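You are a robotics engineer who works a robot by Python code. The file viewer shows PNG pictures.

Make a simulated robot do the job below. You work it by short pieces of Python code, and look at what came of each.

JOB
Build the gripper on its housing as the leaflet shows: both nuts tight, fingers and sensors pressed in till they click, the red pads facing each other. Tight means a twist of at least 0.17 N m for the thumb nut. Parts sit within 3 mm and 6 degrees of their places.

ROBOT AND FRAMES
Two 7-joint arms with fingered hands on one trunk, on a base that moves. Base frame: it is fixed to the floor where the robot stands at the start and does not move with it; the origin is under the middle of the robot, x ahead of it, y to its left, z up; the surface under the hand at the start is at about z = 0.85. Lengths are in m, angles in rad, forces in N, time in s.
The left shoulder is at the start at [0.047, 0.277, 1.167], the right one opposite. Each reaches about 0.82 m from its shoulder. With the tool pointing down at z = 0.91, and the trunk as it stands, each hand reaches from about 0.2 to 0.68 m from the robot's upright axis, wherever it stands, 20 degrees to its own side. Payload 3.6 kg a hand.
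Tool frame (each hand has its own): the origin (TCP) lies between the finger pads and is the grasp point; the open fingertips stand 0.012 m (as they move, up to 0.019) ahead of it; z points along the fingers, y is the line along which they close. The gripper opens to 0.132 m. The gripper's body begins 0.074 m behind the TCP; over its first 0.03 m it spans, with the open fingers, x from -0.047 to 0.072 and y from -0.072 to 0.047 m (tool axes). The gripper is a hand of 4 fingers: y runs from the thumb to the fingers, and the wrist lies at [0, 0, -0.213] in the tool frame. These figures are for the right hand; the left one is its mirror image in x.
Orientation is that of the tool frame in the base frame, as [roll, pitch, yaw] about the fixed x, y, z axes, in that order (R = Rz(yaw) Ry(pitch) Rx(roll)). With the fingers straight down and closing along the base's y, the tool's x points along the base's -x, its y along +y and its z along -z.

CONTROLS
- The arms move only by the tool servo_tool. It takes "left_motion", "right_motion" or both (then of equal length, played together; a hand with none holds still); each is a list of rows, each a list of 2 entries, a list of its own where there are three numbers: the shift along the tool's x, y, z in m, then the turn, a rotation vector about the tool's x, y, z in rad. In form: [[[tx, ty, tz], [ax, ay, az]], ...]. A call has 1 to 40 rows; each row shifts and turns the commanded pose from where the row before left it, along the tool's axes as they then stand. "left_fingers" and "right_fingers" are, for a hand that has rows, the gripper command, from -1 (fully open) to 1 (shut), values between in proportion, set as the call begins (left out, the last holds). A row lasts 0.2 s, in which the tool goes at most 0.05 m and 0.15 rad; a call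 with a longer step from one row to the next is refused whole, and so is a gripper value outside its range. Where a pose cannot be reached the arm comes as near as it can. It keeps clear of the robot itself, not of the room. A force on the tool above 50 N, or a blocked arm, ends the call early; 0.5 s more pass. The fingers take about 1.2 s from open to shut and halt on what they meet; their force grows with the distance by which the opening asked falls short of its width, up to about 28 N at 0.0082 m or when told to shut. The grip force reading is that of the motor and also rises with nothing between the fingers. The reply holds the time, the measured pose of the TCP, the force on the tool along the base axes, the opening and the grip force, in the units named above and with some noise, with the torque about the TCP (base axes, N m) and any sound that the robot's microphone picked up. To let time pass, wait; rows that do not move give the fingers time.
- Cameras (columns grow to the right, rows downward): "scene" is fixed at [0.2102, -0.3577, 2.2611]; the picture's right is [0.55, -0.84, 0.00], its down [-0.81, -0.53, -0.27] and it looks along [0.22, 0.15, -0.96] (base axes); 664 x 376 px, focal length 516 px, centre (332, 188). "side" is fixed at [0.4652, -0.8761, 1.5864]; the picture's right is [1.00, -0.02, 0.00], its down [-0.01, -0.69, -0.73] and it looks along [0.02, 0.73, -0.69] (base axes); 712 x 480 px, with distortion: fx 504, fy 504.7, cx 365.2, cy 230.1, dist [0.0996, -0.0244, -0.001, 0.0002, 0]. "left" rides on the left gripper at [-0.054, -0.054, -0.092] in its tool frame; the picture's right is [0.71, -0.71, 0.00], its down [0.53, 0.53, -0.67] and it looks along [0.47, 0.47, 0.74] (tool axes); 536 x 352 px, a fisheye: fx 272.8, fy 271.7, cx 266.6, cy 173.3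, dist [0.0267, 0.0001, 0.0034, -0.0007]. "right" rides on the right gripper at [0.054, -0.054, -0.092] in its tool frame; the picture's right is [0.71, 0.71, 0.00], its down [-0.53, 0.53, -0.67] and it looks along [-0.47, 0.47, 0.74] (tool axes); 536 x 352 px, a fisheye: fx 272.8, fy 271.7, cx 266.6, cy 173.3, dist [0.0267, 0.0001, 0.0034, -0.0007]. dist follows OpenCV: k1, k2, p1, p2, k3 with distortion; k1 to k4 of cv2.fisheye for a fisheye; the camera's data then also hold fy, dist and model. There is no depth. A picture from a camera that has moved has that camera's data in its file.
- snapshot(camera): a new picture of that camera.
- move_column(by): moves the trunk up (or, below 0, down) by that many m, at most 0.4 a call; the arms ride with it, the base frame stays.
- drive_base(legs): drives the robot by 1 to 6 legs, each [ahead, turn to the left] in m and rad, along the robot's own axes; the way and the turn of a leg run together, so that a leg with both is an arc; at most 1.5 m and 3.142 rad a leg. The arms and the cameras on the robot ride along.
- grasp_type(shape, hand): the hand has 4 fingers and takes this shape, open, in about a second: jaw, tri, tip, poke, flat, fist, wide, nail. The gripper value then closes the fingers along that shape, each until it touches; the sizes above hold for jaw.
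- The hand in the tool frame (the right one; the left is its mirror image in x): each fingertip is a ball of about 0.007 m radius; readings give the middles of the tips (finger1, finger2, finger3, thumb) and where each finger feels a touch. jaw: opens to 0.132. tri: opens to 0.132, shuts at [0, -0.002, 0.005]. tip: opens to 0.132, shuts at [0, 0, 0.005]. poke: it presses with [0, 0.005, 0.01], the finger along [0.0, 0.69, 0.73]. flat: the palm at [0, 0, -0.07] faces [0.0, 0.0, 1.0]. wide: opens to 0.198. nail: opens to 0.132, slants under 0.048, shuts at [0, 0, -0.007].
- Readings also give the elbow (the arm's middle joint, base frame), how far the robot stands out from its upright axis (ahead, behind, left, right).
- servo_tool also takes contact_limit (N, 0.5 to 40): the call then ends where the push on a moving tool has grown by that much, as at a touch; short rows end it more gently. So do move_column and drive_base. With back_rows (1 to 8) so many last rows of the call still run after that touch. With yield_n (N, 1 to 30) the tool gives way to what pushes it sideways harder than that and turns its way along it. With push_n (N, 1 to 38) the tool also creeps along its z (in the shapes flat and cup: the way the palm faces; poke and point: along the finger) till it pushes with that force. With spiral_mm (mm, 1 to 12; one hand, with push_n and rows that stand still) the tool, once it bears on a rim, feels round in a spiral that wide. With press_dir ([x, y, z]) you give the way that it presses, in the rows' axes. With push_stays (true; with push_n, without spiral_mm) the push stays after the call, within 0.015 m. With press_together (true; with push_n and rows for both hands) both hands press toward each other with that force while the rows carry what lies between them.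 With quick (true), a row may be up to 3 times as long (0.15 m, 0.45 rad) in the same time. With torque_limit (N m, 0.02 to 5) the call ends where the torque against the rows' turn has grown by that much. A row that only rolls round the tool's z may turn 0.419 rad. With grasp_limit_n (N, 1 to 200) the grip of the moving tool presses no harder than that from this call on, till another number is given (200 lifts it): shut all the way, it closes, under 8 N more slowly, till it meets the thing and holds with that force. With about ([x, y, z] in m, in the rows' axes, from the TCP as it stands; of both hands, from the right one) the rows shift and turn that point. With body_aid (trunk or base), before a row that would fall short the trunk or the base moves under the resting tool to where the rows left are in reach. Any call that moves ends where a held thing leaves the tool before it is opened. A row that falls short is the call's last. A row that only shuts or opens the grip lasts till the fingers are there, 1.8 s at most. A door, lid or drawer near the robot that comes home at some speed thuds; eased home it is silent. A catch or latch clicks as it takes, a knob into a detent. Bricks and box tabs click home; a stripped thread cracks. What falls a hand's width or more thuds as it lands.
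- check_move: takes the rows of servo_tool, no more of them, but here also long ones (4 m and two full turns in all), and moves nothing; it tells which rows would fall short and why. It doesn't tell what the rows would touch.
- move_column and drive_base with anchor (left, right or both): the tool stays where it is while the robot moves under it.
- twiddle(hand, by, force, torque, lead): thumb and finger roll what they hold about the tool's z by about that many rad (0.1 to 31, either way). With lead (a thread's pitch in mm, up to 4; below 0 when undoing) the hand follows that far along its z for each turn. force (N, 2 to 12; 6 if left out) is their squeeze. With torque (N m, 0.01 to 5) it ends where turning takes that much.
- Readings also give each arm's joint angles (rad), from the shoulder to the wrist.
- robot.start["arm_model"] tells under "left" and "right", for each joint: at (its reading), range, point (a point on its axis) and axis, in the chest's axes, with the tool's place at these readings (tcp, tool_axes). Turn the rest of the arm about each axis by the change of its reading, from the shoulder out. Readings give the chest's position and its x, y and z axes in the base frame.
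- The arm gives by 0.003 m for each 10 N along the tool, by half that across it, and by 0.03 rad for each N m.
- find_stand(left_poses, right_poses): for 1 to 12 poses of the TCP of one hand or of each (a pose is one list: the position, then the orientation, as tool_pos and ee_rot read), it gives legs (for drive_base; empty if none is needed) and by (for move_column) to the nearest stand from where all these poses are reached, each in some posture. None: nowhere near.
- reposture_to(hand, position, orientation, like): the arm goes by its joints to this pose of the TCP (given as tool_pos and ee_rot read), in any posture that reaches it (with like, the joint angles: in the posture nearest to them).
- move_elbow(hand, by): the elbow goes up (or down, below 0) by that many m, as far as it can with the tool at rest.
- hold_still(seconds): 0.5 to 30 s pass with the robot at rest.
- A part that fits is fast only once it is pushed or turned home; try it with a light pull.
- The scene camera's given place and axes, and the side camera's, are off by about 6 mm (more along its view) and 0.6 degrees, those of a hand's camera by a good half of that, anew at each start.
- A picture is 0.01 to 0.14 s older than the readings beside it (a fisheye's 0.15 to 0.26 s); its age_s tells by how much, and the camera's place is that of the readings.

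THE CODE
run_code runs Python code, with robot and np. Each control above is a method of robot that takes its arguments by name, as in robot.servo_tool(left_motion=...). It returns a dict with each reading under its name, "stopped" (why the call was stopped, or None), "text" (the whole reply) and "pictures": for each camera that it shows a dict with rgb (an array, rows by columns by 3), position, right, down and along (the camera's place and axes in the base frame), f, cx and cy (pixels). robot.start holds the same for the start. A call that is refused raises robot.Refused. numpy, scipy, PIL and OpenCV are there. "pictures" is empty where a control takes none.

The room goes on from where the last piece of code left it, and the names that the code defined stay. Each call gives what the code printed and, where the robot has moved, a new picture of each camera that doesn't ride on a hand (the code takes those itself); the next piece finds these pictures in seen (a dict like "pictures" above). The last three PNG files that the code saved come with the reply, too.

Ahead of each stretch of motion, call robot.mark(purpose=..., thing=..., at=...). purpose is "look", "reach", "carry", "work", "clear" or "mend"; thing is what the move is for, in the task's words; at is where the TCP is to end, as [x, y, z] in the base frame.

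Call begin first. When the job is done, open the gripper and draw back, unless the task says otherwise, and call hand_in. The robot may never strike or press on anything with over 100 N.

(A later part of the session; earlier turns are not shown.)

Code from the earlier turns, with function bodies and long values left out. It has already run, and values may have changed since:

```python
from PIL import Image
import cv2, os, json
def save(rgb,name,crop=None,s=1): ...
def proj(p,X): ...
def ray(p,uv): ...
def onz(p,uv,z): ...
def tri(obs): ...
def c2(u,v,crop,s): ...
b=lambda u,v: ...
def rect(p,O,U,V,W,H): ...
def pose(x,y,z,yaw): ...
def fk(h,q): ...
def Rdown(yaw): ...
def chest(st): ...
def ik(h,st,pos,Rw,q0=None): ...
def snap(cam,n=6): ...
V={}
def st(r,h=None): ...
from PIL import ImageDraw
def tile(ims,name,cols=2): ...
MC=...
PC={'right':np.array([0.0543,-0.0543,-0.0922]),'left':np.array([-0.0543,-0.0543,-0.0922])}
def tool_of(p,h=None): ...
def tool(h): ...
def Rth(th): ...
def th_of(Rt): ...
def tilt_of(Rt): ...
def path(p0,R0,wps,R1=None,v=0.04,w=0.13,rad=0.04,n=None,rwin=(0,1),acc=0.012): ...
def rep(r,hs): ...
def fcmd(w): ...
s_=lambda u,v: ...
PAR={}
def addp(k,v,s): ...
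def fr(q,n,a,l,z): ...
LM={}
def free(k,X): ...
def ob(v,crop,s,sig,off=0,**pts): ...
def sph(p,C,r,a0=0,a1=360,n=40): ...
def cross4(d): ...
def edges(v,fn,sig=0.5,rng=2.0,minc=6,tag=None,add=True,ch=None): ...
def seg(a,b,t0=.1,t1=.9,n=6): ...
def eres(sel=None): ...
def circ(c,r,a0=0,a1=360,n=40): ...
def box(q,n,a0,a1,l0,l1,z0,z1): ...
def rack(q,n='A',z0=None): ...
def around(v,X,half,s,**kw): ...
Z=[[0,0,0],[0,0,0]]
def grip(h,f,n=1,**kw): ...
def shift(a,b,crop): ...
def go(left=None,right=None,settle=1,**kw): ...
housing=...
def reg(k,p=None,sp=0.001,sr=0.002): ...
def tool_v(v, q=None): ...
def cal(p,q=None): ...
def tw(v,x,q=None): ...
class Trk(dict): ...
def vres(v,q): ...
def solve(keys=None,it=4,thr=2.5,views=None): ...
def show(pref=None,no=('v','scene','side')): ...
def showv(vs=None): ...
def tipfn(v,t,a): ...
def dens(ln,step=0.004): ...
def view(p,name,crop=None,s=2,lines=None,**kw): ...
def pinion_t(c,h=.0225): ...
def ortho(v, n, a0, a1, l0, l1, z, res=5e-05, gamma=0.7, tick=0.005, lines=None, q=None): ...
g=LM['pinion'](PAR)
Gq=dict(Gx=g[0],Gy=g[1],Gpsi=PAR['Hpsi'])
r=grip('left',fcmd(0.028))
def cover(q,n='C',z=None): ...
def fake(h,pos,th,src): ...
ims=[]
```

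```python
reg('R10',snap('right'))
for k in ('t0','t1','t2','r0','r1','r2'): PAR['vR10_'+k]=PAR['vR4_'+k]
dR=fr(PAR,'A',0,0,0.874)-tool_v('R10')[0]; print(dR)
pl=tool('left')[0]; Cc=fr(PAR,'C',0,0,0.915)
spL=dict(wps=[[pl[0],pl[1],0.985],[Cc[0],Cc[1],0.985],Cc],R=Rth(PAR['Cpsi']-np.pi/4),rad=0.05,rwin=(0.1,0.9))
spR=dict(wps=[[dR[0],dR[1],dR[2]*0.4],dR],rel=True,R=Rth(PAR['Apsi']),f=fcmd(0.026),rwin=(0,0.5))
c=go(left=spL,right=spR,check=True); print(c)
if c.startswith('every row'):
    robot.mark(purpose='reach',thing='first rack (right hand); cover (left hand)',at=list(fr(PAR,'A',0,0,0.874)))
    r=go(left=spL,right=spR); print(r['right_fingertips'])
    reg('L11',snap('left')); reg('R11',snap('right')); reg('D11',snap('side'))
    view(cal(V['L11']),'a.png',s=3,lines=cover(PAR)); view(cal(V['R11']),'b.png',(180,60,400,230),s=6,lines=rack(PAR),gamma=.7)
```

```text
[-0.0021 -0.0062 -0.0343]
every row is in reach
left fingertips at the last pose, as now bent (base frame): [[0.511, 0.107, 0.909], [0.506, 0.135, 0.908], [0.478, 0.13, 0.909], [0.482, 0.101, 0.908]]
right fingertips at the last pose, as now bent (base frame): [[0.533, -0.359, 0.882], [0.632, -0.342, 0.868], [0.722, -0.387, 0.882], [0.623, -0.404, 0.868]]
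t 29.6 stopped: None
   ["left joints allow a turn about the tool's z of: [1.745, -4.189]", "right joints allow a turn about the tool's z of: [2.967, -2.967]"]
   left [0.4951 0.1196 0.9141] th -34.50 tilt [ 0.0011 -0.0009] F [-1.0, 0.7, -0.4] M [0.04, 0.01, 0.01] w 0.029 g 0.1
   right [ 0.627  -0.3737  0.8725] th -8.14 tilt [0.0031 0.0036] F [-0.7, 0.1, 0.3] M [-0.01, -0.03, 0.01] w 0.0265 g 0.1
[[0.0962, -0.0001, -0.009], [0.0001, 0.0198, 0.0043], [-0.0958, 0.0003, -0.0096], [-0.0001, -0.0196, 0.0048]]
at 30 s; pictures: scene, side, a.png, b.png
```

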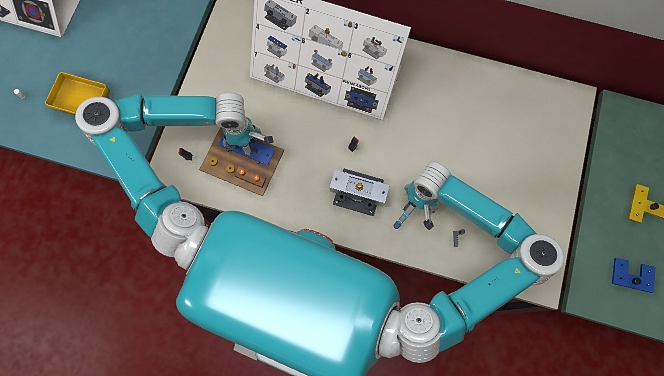

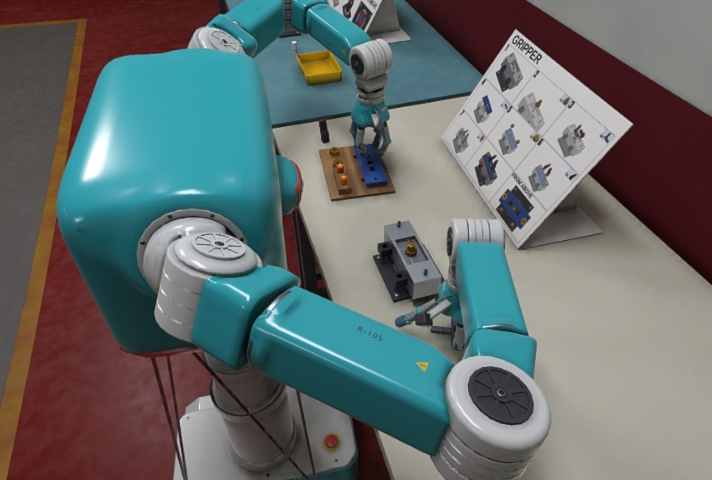

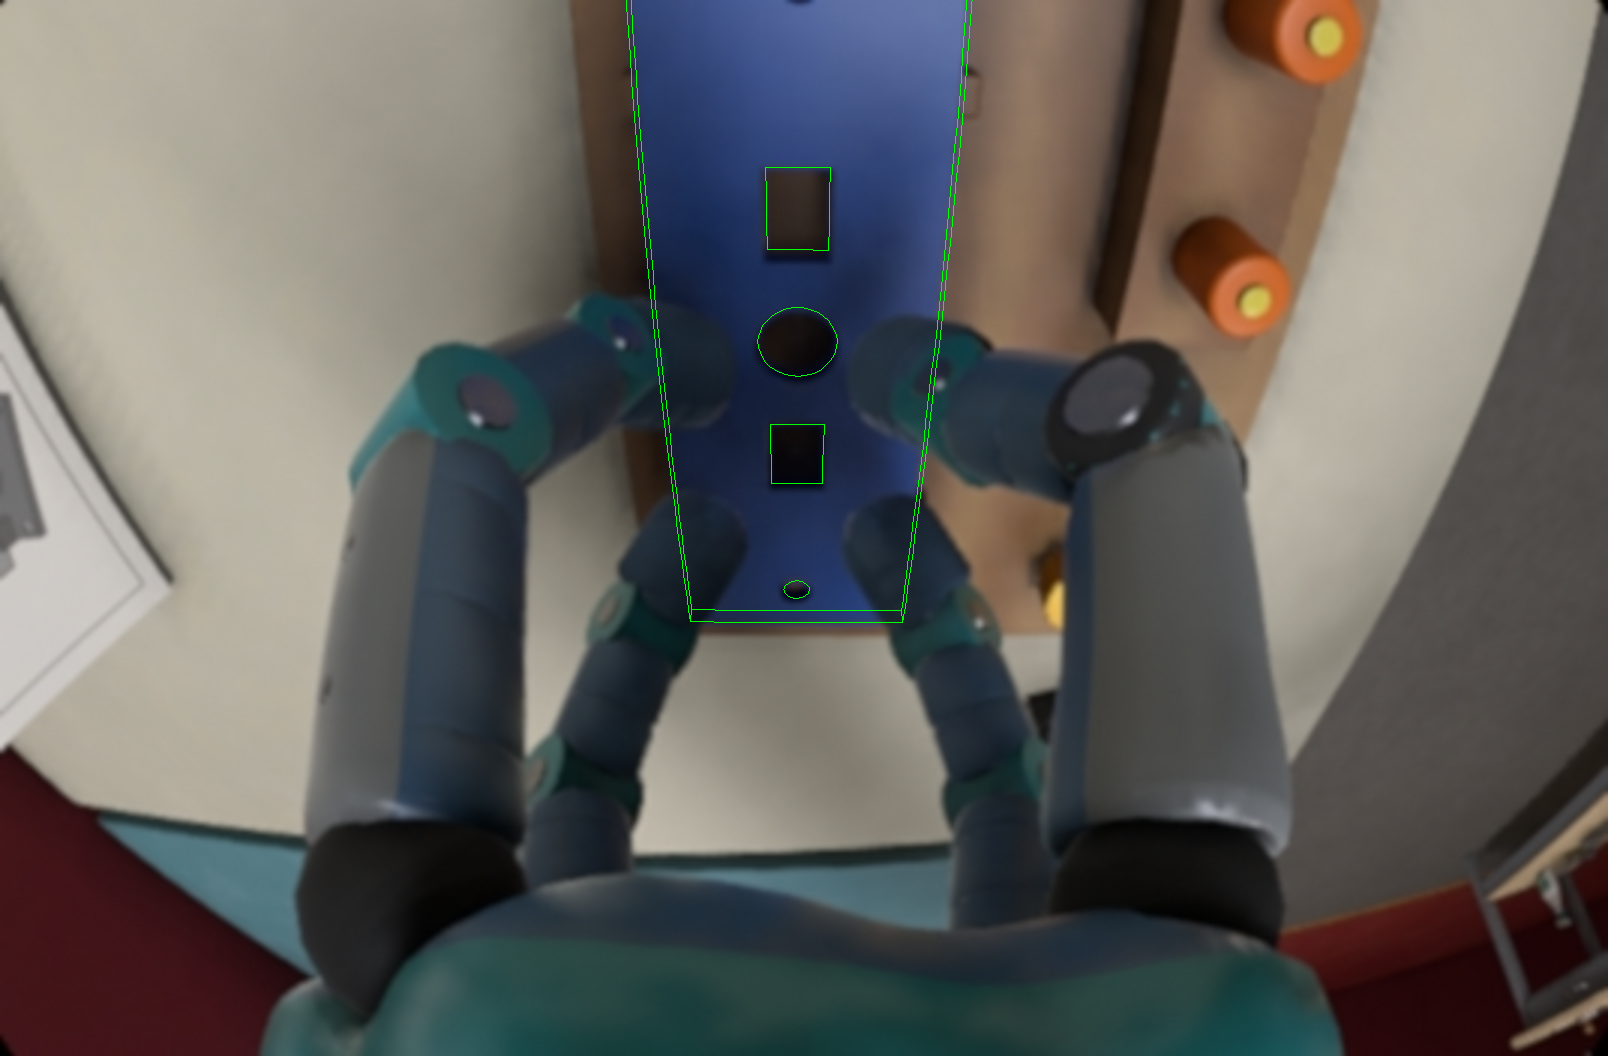

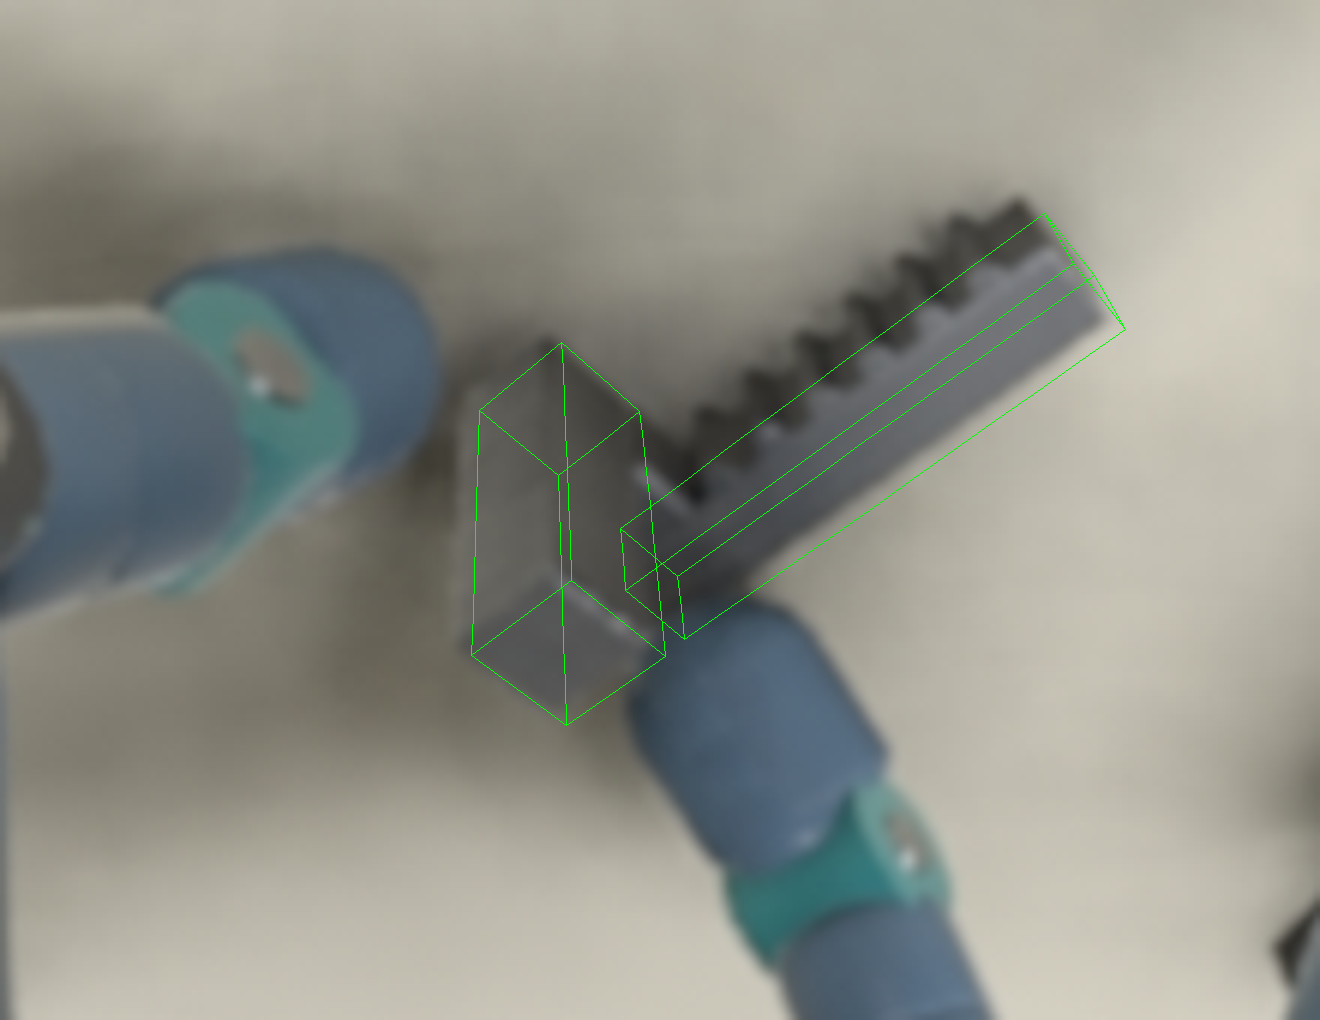

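```python
addp('rootn',.0113,.001)
LM['Ab1']=lambda q:fr(q,'A',-q['ps']/2,q['ps']/2,q['tabz'])
LM['Aendr']=lambda q:fr(q,'A',-q['barl'],q['rootn'],q['barz']); LM['Aendrb']=lambda q:fr(q,'A',-q['barl'],q['rootn'],q['tabz'])
LM['Ainner']=lambda q:fr(q,'A',-q['ps']/2,q['rootn'],q['barz'])
ob('R11',(180,60),6,.5,Ap3=(451,645),Ap4=(551,574),Ab4=(547,333),Ab3=(461,397),Aend=(1108,318),Aendrb=(1021,196))
ob('R4',(240,50),8,.5,off=880,Aendrb=(1580,70))
solve(it=2)
for e in [('Acorner','Aend',.22,.95,8),('Ab3','Ap3',.2,.9,5),('Ap3','Ap2',.2,.8,3),('Ab4','Ab1',.2,.9,3),('Aend','Aendr',.2,.7,3)]: edges('R11',seg(*e),sig=.4,rng=2,tag=e[:2],minc=3)
solve(it=3); show(('A','ps','post','bar','root','tabz','right')); showv(['R4','R11']); eres(['R11'])
def intool(v,X): pt,Rt=tool_v(v); return (np.asarray(X)-pt)@Rt
print(intool('R11',LM['Apost'](PAR)),np.degrees(PAR['Apsi']-th_of(tool_v('R11')[1])))
view(cal(V['R11']),'b.png',(180,60,400,230),s=6,lines=rack(PAR)+[sph(cal(V['R11']),tw('R11',[0,s*.0202,.005]),.0075) for s in(1,-1)],gamma=.7)
```

```text
outlier L7 t3 [ 1.2 -2. ]
  outlier R3 Apost [0.1 1.6]
rms 0.68
  outlier L7 t3 [ 1.1 -2. ]
  outlier R3 Apost [0.1 1.6]
rms 0.69
right_t0 -1.6±0.4; right_r0 2.8±2.2; right_t1 1.7±0.6; right_r1 -3.7±1.9; right_t2 4.2±0.7; right_r2 3.2±1.8; Ax 625.9±0.7; Ay -372.7±0.7; Apsi -144.9±5.0; ps 9.3±0.1; postz 879.3±0.8; barz 857.6±1.0; barn 20.0±0.3; barl 40.2±0.3; tabz 848.8±0.9; rootn 11.7±0.3
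R4 [-0.5  0.1 -0.1  0.4  0.8  0. ]
R11 [ 0.   1.2 -0.1 -0.  -0.1  0.3]
R11 ('Acorner', 'Aend') [-0.2  0.   0.  -0.1 -0.2 -0.  -0.   0. ]
R11 ('Ab3', 'Ap3') [-0.4 -0.2  0.1 -0.6 -0.6]
R11 ('Ap3', 'Ap2') [0.  0.5 0.6]
R11 ('Ab4', 'Ab1') [0.  0.1 0. ]
R11 ('Aend', 'Aendr') [ 0.1 -1.3]
[ 0.001  -0.0003 -0.0069] -0.17421054364526048
at 30 s; pictures: b.png
```

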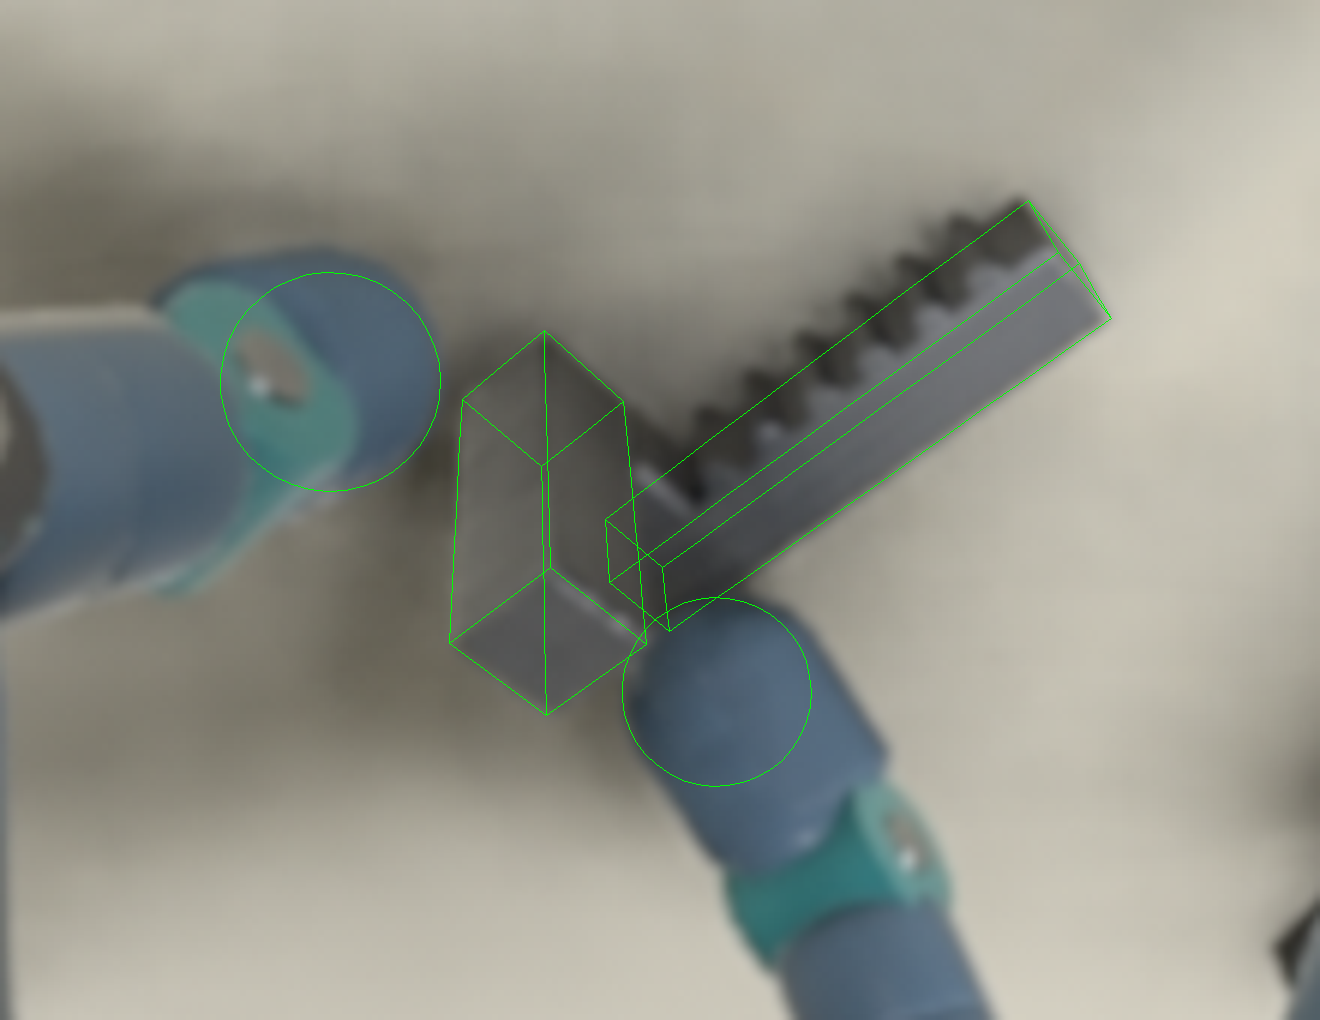

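```python
robot.mark(purpose='reach',thing='first rack',at=list(tool('right')[0]))
r=grip('right',1.0,grasp_limit_n=16)
reg('R12',snap('right'))
for k in ('t0','t1','t2','r0','r1','r2'): PAR['vR12_'+k]=PAR['vR11_'+k]
view(cal(V['R12']),'b.png',(180,60,400,230),s=6,lines=rack(PAR),gamma=.7)
```

```text
t 30.9 stopped: None
   ["right joints allow a turn about the tool's z of: [2.967, -2.967]"]
   right [ 0.6271 -0.3738  0.8724] th -8.14 tilt [0.0032 0.0035] F [0.4, 0.2, -0.7] M [0.0, -0.01, -0.02] w 0.0074 g 16.2
   tips [[0.092, 0.0001, -0.006], [-0.0003, 0.009, 0.0051], [-0.0925, 0.0002, -0.0061], [-0.0004, -0.0094, 0.0048]] {'right_touch': [None, [0.0007, 0.0046, 0.0038], None, [-0.0003, -0.0054, 0.0034]]}
at 31 s; pictures: scene, side, b.png
```

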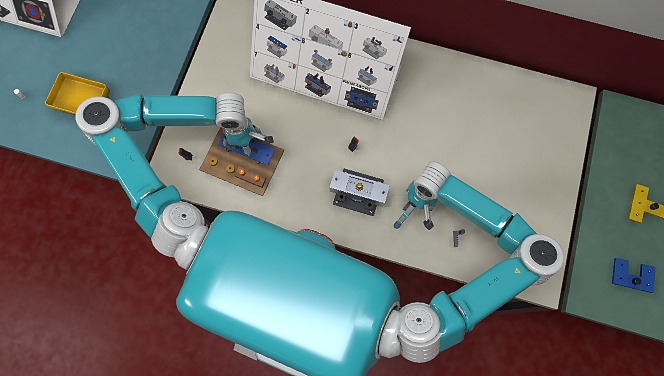

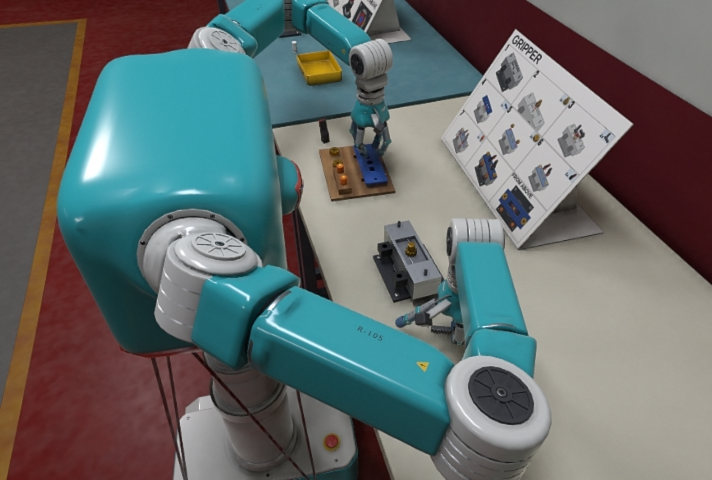

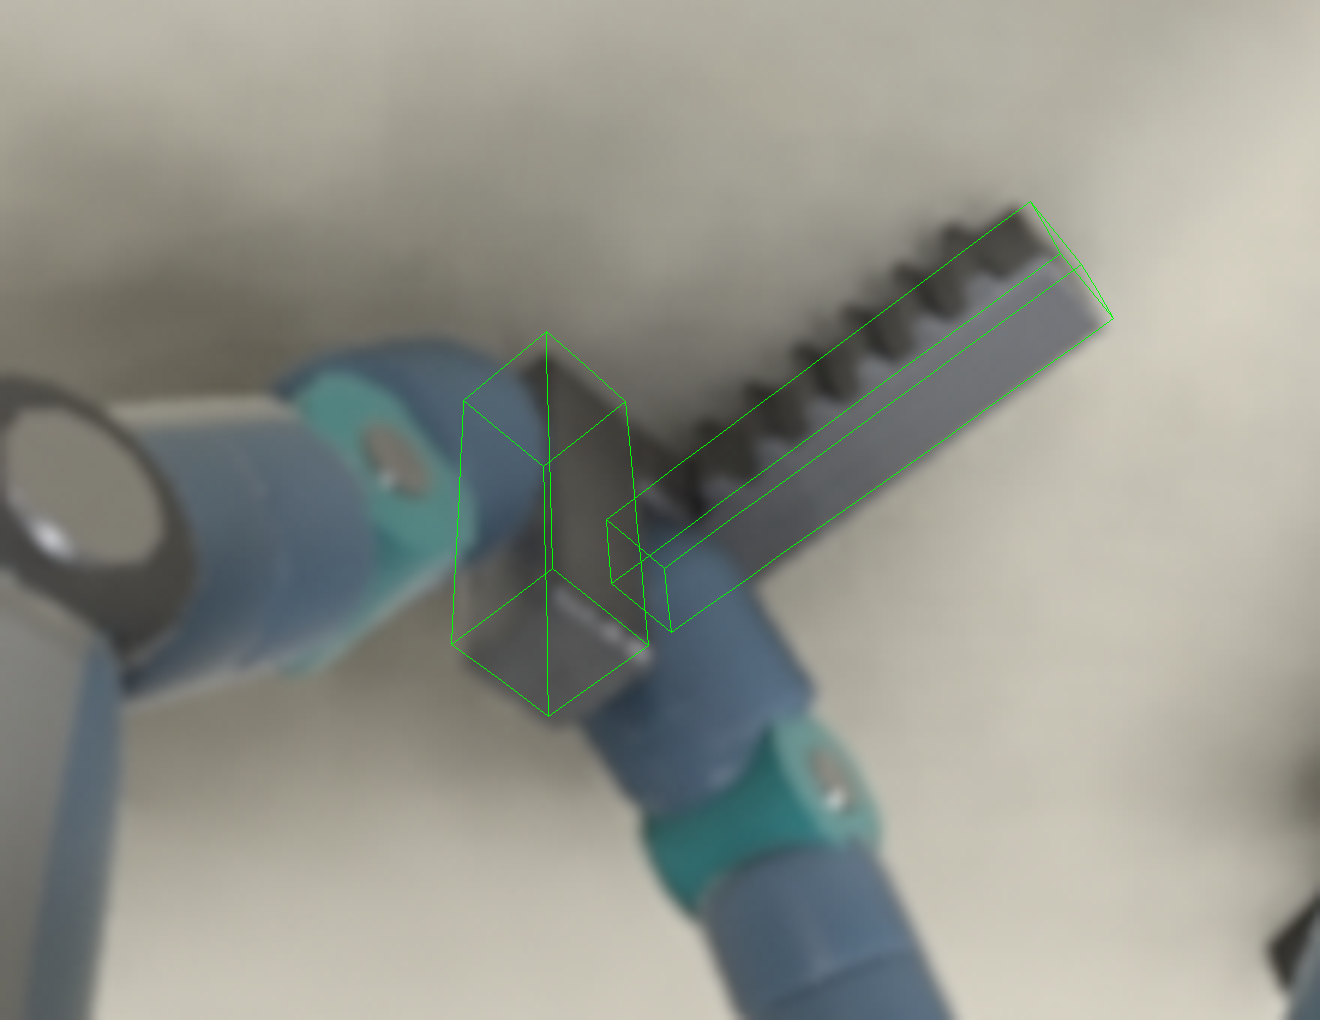

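```python
pr=tool('right')[0]; T1=fr(PAR,'H',0,-.0252,0.952)
sp=dict(wps=[[pr[0],pr[1],0.975],[T1[0],T1[1],0.975],T1],R=Rth(PAR['Hpsi']-np.pi/2),rad=0.035,rwin=(0.3,0.97),v=0.03)
c=go(right=sp,check=True); print(c)
if c.startswith('every row'):
    robot.mark(purpose='carry',thing='first rack',at=list(fr(PAR,'H',0,-.0252,0.93)))
    r=go(right=sp); print(r['right_touch'],r['right_fingertips'])
    reg('R13',snap('right'))
    view(cal(V['R13']),'a.png',s=3,lines=housing(PAR),gamma=.8); view(cal(V['R13']),'b.png',(190,40,420,220),s=7,gamma=.7,grid=10)
```

```text
every row is in reach
right fingertips at the last pose, as now bent (base frame): [[0.544, -0.151, 0.958], [0.579, -0.237, 0.947], [0.596, -0.327, 0.958], [0.561, -0.242, 0.948]]
t 34.7 stopped: None
   ["right joints allow a turn about the tool's z of: [1.396, -4.538]"]
   right [ 0.5708 -0.2387  0.9523] th -73.13 tilt [-0.0065 -0.0001] F [-0.4, 0.6, -0.9] M [0.04, 0.01, -0.03] w 0.0074 g 15.5
[None, [-0.0002, 0.0057, 0.0049], None, [0.0003, -0.0051, 0.0037]] [[0.0772, 0.0002, 0.0035], [-0.0003, 0.009, 0.0051], [-0.0772, 0.0004, 0.0043], [-0.0004, -0.0094, 0.0048]]
at 35 s; pictures: scene, side, a.png, b.png
```

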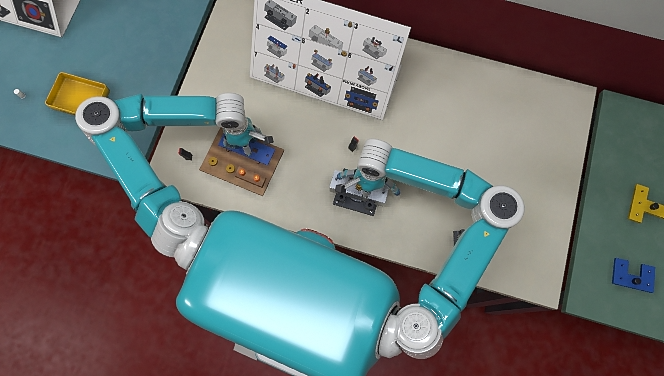

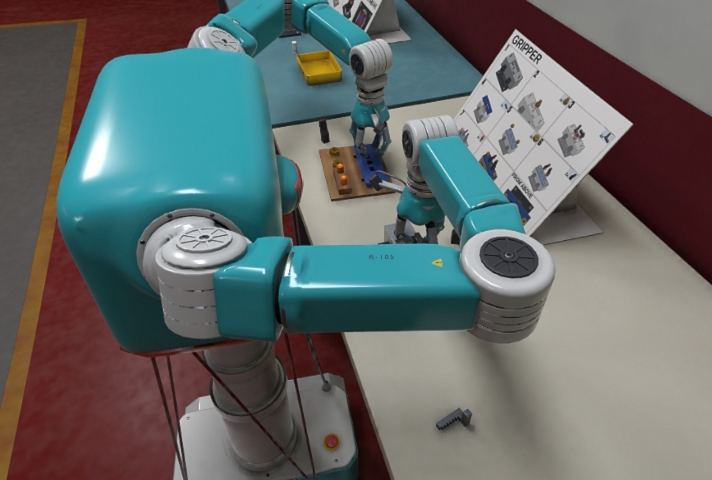

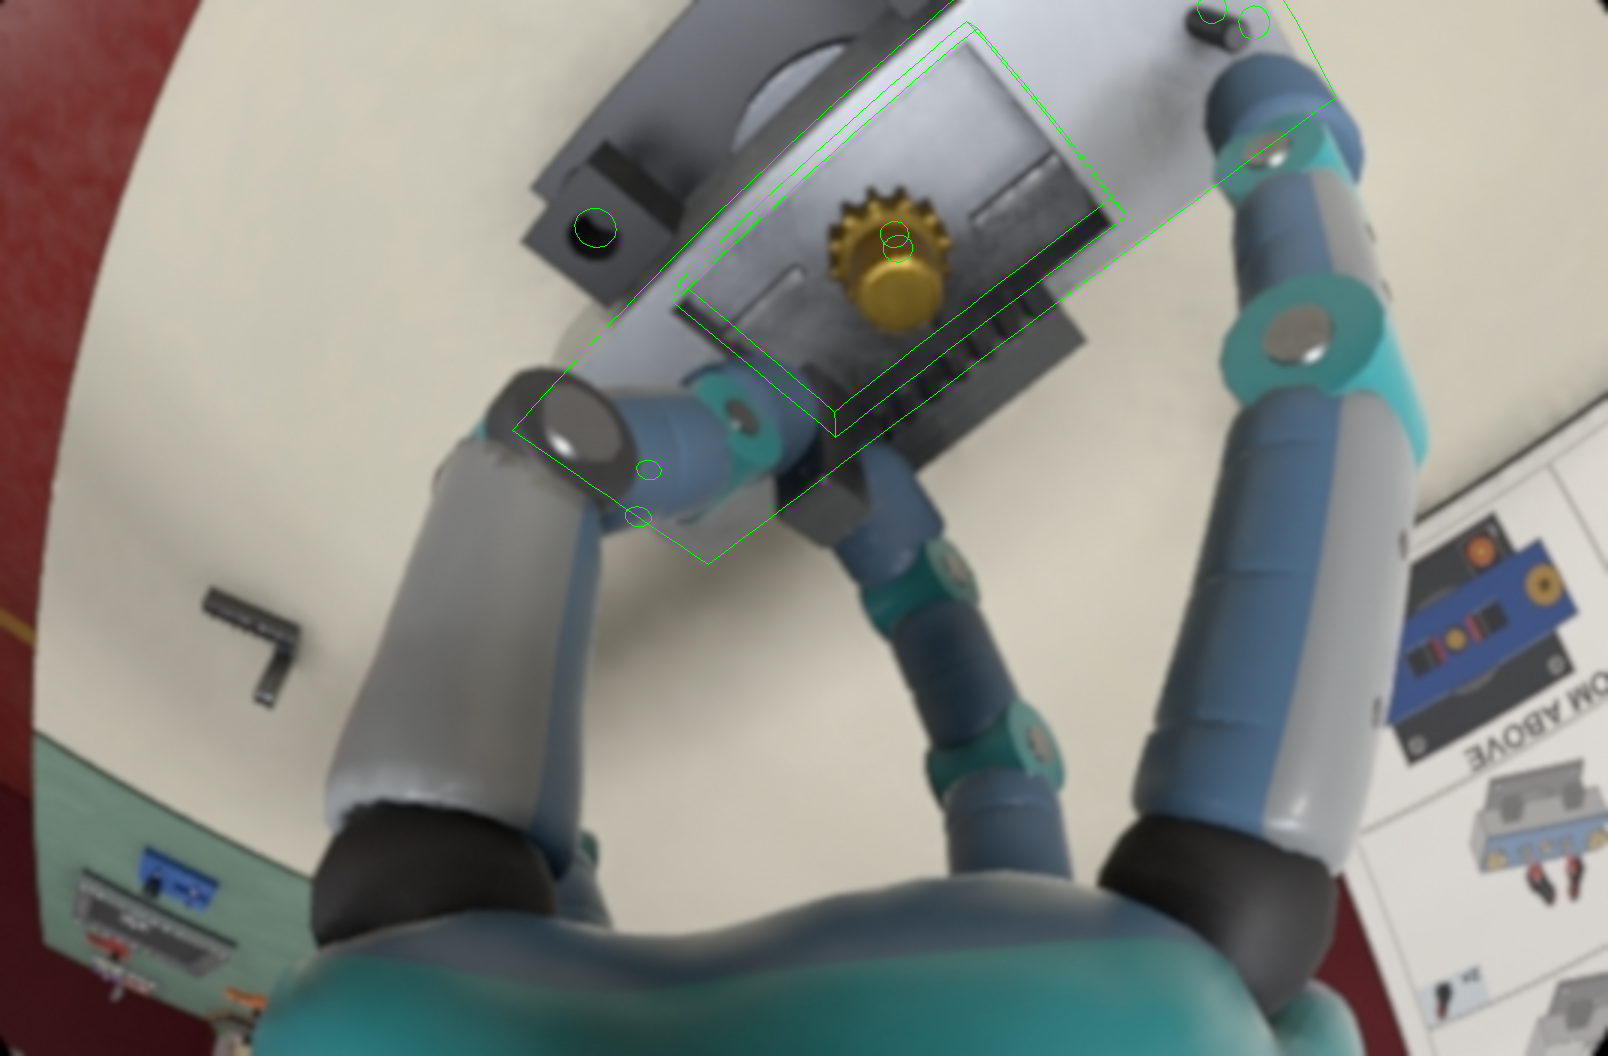

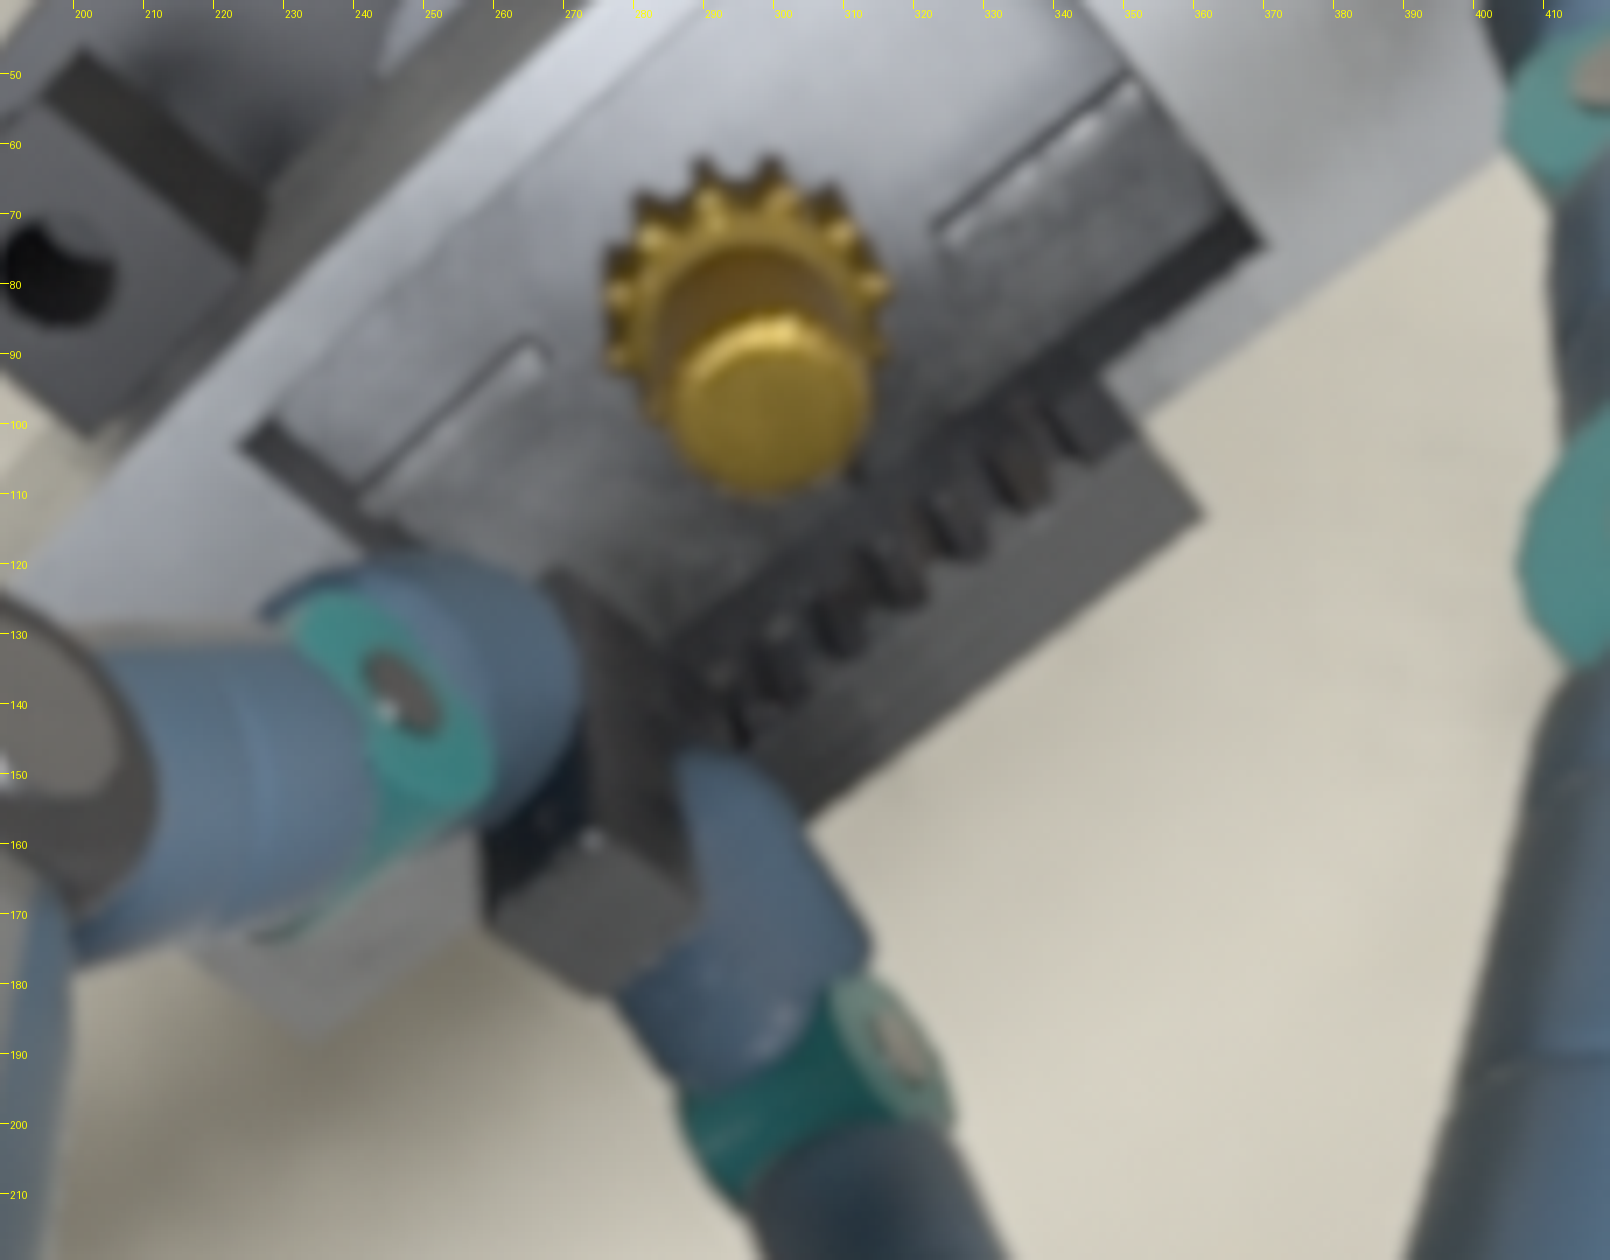

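```python
addp('hubz',.9285,.003)
LM['hub']=lambda q:fr(q,'H',0,0,q['hubz'])
def held(n,v,org,Rn,sp=.001,sr=(.05,.05,.05)):
    # object frame n, held in the tool of view v; org: nominal origin in tool, Rn: nominal axes in tool
    for i in range(3): addp(f'{n}_t{i}',org[i],sp if np.isscalar(sp) else sp[i]); addp(f'{n}_r{i}',0,sr[i])
    def f(q,X,v=v):
        Rr=cv2.Rodrigues(np.array([q[f'{n}_r{i}'] for i in range(3)]))[0]@Rn
        return tw(v,np.array([q[f'{n}_t{i}'] for i in range(3)])+np.asarray(X,float)@Rr.T,q)
    return f
RN=np.diag([-1.,1,-1])
RK={'p1':lambda q:[-q['ps']/2,q['ps']/2,q['postz']-q['tabz']],'p2':lambda q:[q['ps']/2,q['ps']/2,q['postz']-q['tabz']],'p3':lambda q:[q['ps']/2,-q['ps']/2,q['postz']-q['tabz']],'p4':lambda q:[-q['ps']/2,-q['ps']/2,q['postz']-q['tabz']],
    'b4':lambda q:[-q['ps']/2,-q['ps']/2,0],'b3':lambda q:[q['ps']/2,-q['ps']/2,0],'b1':lambda q:[-q['ps']/2,q['ps']/2,0],
    'end':lambda q:[-q['barl'],q['barn'],q['barz']-q['tabz']],'corner':lambda q:[q['ps']/2,q['barn'],q['barz']-q['tabz']],'endr':lambda q:[-q['barl'],q['rootn'],q['barz']-q['tabz']],'endrb':lambda q:[-q['barl'],q['rootn'],0]}
GRIPH=0.0186
def held_rack(n,v,org):
    f0=held(n,v,org,RN,sp=(.001,.0004,.001)); f=lambda q,X,v=v:f0(q,np.asarray(X,float)-[0,0,GRIPH],v)
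    for k,g_ in RK.items(): LM[n+k]=lambda q,g_=g_:f(q,g_(q))
    return f
fA=held_rack('HA','R13',[.001,0,.005])
ob('R13',(190,40),7,.45,p4=(236,446),p2=(1270,243),h3=(311,1040),hub=(770,408),sockR=(58,270),HAend=(1208,517),HAp3=(484,920),HAp4=(592,842),HAp1=(700,912),HAp2=(598,1000),HAb4=(556,566))
ob('R13',(0,0),3,.8,sockRc=(520,241),b4=(530,188),p1=(963,40),studL=(1233,35),studbL=(1203,25))
solve(it=2)
for e in [('h1','h4',.27,.75,10),('h2','h3',.08,.28,5),('h2','h3',.9,.98,3),('p2','p3',.03,.28,5),('p4','p3',.05,.35,4),('b4','b1',.05,.4,5),('HAcorner','HAend',.25,.95,8),('HAend','HAendr',.2,.9,3)]: edges('R13',seg(*e),sig=.4,rng=2,tag=e[:2],minc=3)
solve(it=3); show(); showv(['R4','R11','R13','L7']); eres(['R13'])
def inH(X,q=None):
    q=q or PAR; X=np.asarray(X); c,s=np.cos(q['Hpsi']),np.sin(q['Hpsi']); d=X-[q['Hx'],q['Hy'],0]
    return np.stack([c*d[...,0]+s*d[...,1],-s*d[...,0]+c*d[...,1],d[...,2]],-1)
def rack_lines(f,q=None):
    q=q or PAR; Q=dict(q,Ax=0,Ay=0,Apsi=0); return [f(q,l) for l in rack(Q,z0=0)]
for k in ('HAb4','HAb3','HAendrb','HAend','HAcorner'): print(k,inH(LM[k](PAR))*1000)
print('post bottom',inH(fA(PAR,[0,0,0]))*1000)
view(cal(V['R13']),'b.png',(190,0,440,200),s=6,gamma=.7,lines=housing(PAR)+[(l,(255,0,0)) for l in rack_lines(fA)])
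tile([ortho('R13','H',-.015,.015,-.015,.015,PAR['pz']+.008),ortho('R13','H',-.015,.015,-.015,.015,PAR['pz'])],'a.png')
```

```text
outlier L7 t3 [ 1.1 -2. ]
  outlier R13 HAp4 [ 0.1 -1.7]
  outlier R3 Apost [0.3 1.5]
rms 0.72
  outlier L7 t3 [ 1.1 -2. ]
  outlier R13 HAp4 [ 0.3 -1.5]
  outlier R3 Apost [0.3 1.5]
rms 0.71
left_t0 0.5±0.3; left_r0 -2.5±1.9; left_t1 0.4±0.5; left_r1 -6.8±1.8; left_t2 1.6±0.7; left_r2 0.6±1.6; right_t0 -1.7±0.3; right_r0 2.5±1.9; right_t1 1.2±0.5; right_r1 -3.1±1.8; right_t2 3.5±0.7; right_r2 2.6±1.6; Hx 562.1±0.4; Hy -217.7±0.4; Hpsi 292.4±1.8; Hz 914.4±0.8; HW 52.2±0.1; HL 155.6±0.4; pW 40.9±0.2; pL 68.0±0.2; sa -38.1±0.2; sl 39.9±0.2; sz 897.5±0.8; bW 110.0±0.3; bL 121.6±0.6; bz 854.3±0.9; ds 66.2±0.2; studz 928.3±0.8; pinz 912.2±0.9; pz 905.7±0.9; Tx 458.6±0.7; Ty 112.8±0.7; Tpsi 183.9±2.5; TW 150.2±0.5; TL 201.3±0.6; Tz 853.6±1.1; Cx 494.8±0.7; Cy 118.7±0.7; Cpsi 182.3±2.8; CW 52.8±0.3; CL 156.1±0.5; Cz 872.1±1.0; wl 26.2±0.5; Ax 625.5±0.6; Ay -373.7±0.6; Apsi -147.1±4.8; ps 9.1±0.1; postz 879.7±0.7; barz 858.0±0.9; barn 19.9±0.3; barl 40.1±0.3; tabz 849.2±0.7; nut1_x 407.7±1.0; nut1_y 175.1±1.2; nut1_z 870.2±1.7; nut2_x 417.2±1.0; nut2_y 120.8±1.3; nut2_z 870.3±1.8; pinion_x 598.6±0.8; pinion_y 116.0±0.8; pinion_z 871.5±1.2; sens1_x 424.1±1.4; sens1_y 81.0±2.8; sens1_z 891.5±3.3; sens2_x 432.1±1.4; sens2_y 36.8±2.7; sens2_z 891.3±3.3; tabNL_x 238.2±5.9; tabNL_y 309.3±4.7; tabNL_z 849.5±7.4; leafBR_x 787.9±2.2; leafBR_y -157.1±2.8; leafBR_z 849.3±4.1; leafBL_x 684.5±1.2; leafBL_y 247.9±4.2; leafBL_z 853.1±3.9; tipr 8.1±0.2; tipo 1.2±0.3; tipz 0.3±0.5; sbw 22.2±0.7; sba -48.8±0.3; rootn 11.7±0.3; hubz 927.3±0.9; HA_t0 0.9±0.4; HA_r0 32.5±7.5; HA_t1 0.6±0.3; HA_r1 -51.1±9.8; HA_t2 4.0±0.6; HA_r2 -10.5±7.8
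R4 [-0.1  0.  -0.7  0.6  0.8 -0.2]
R11 [ 0.4  1.2 -0.4 -0.2 -0.3  0.4]
R13 [-0.9  1.1  1.5  0.5  0.   0.4]
L7 [ 0.3 -0.7 -0.3 -0.8  0.1  0. ]
R13 ('h1', 'h4') [ 0.1  0.   0.1  0.1  0.2  0.   0.  -0.  -0. ]
R13 ('h2', 'h3') [0.1 0.  0. ]
R13 ('h2', 'h3') [ 0.2  0.  -0.2]
R13 ('p2', 'p3') [-0.2 -0.1 -0.1  0.1 -0.1]
R13 ('p4', 'p3') [-0.1 -0.1 -0.1 -0.1]
R13 ('b4', 'b1') [-0.  -0.1  0.1  0.1  0.1]
R13 ('HAcorner', 'HAend') [ 0.2  0.1 -0.   0.1 -0.  -0.  -0.1  0. ]
R13 ('HAend', 'HAendr') [ 0.1 -0.2 -0.4]
HAb4 [ -2.985  -16.8991 931.1607]
HAb3 [ -2.8558 -26.027  931.6048]
HAendrb [ 12.7317  18.7881 928.8032]
HAend [ 21.2964  19.3235 937.3172]
HAcorner [ 21.9276 -25.2928 939.4882]
post bottom [  1.6456 -21.4071 931.2052]
at 35 s; pictures: b.png, a.png
```

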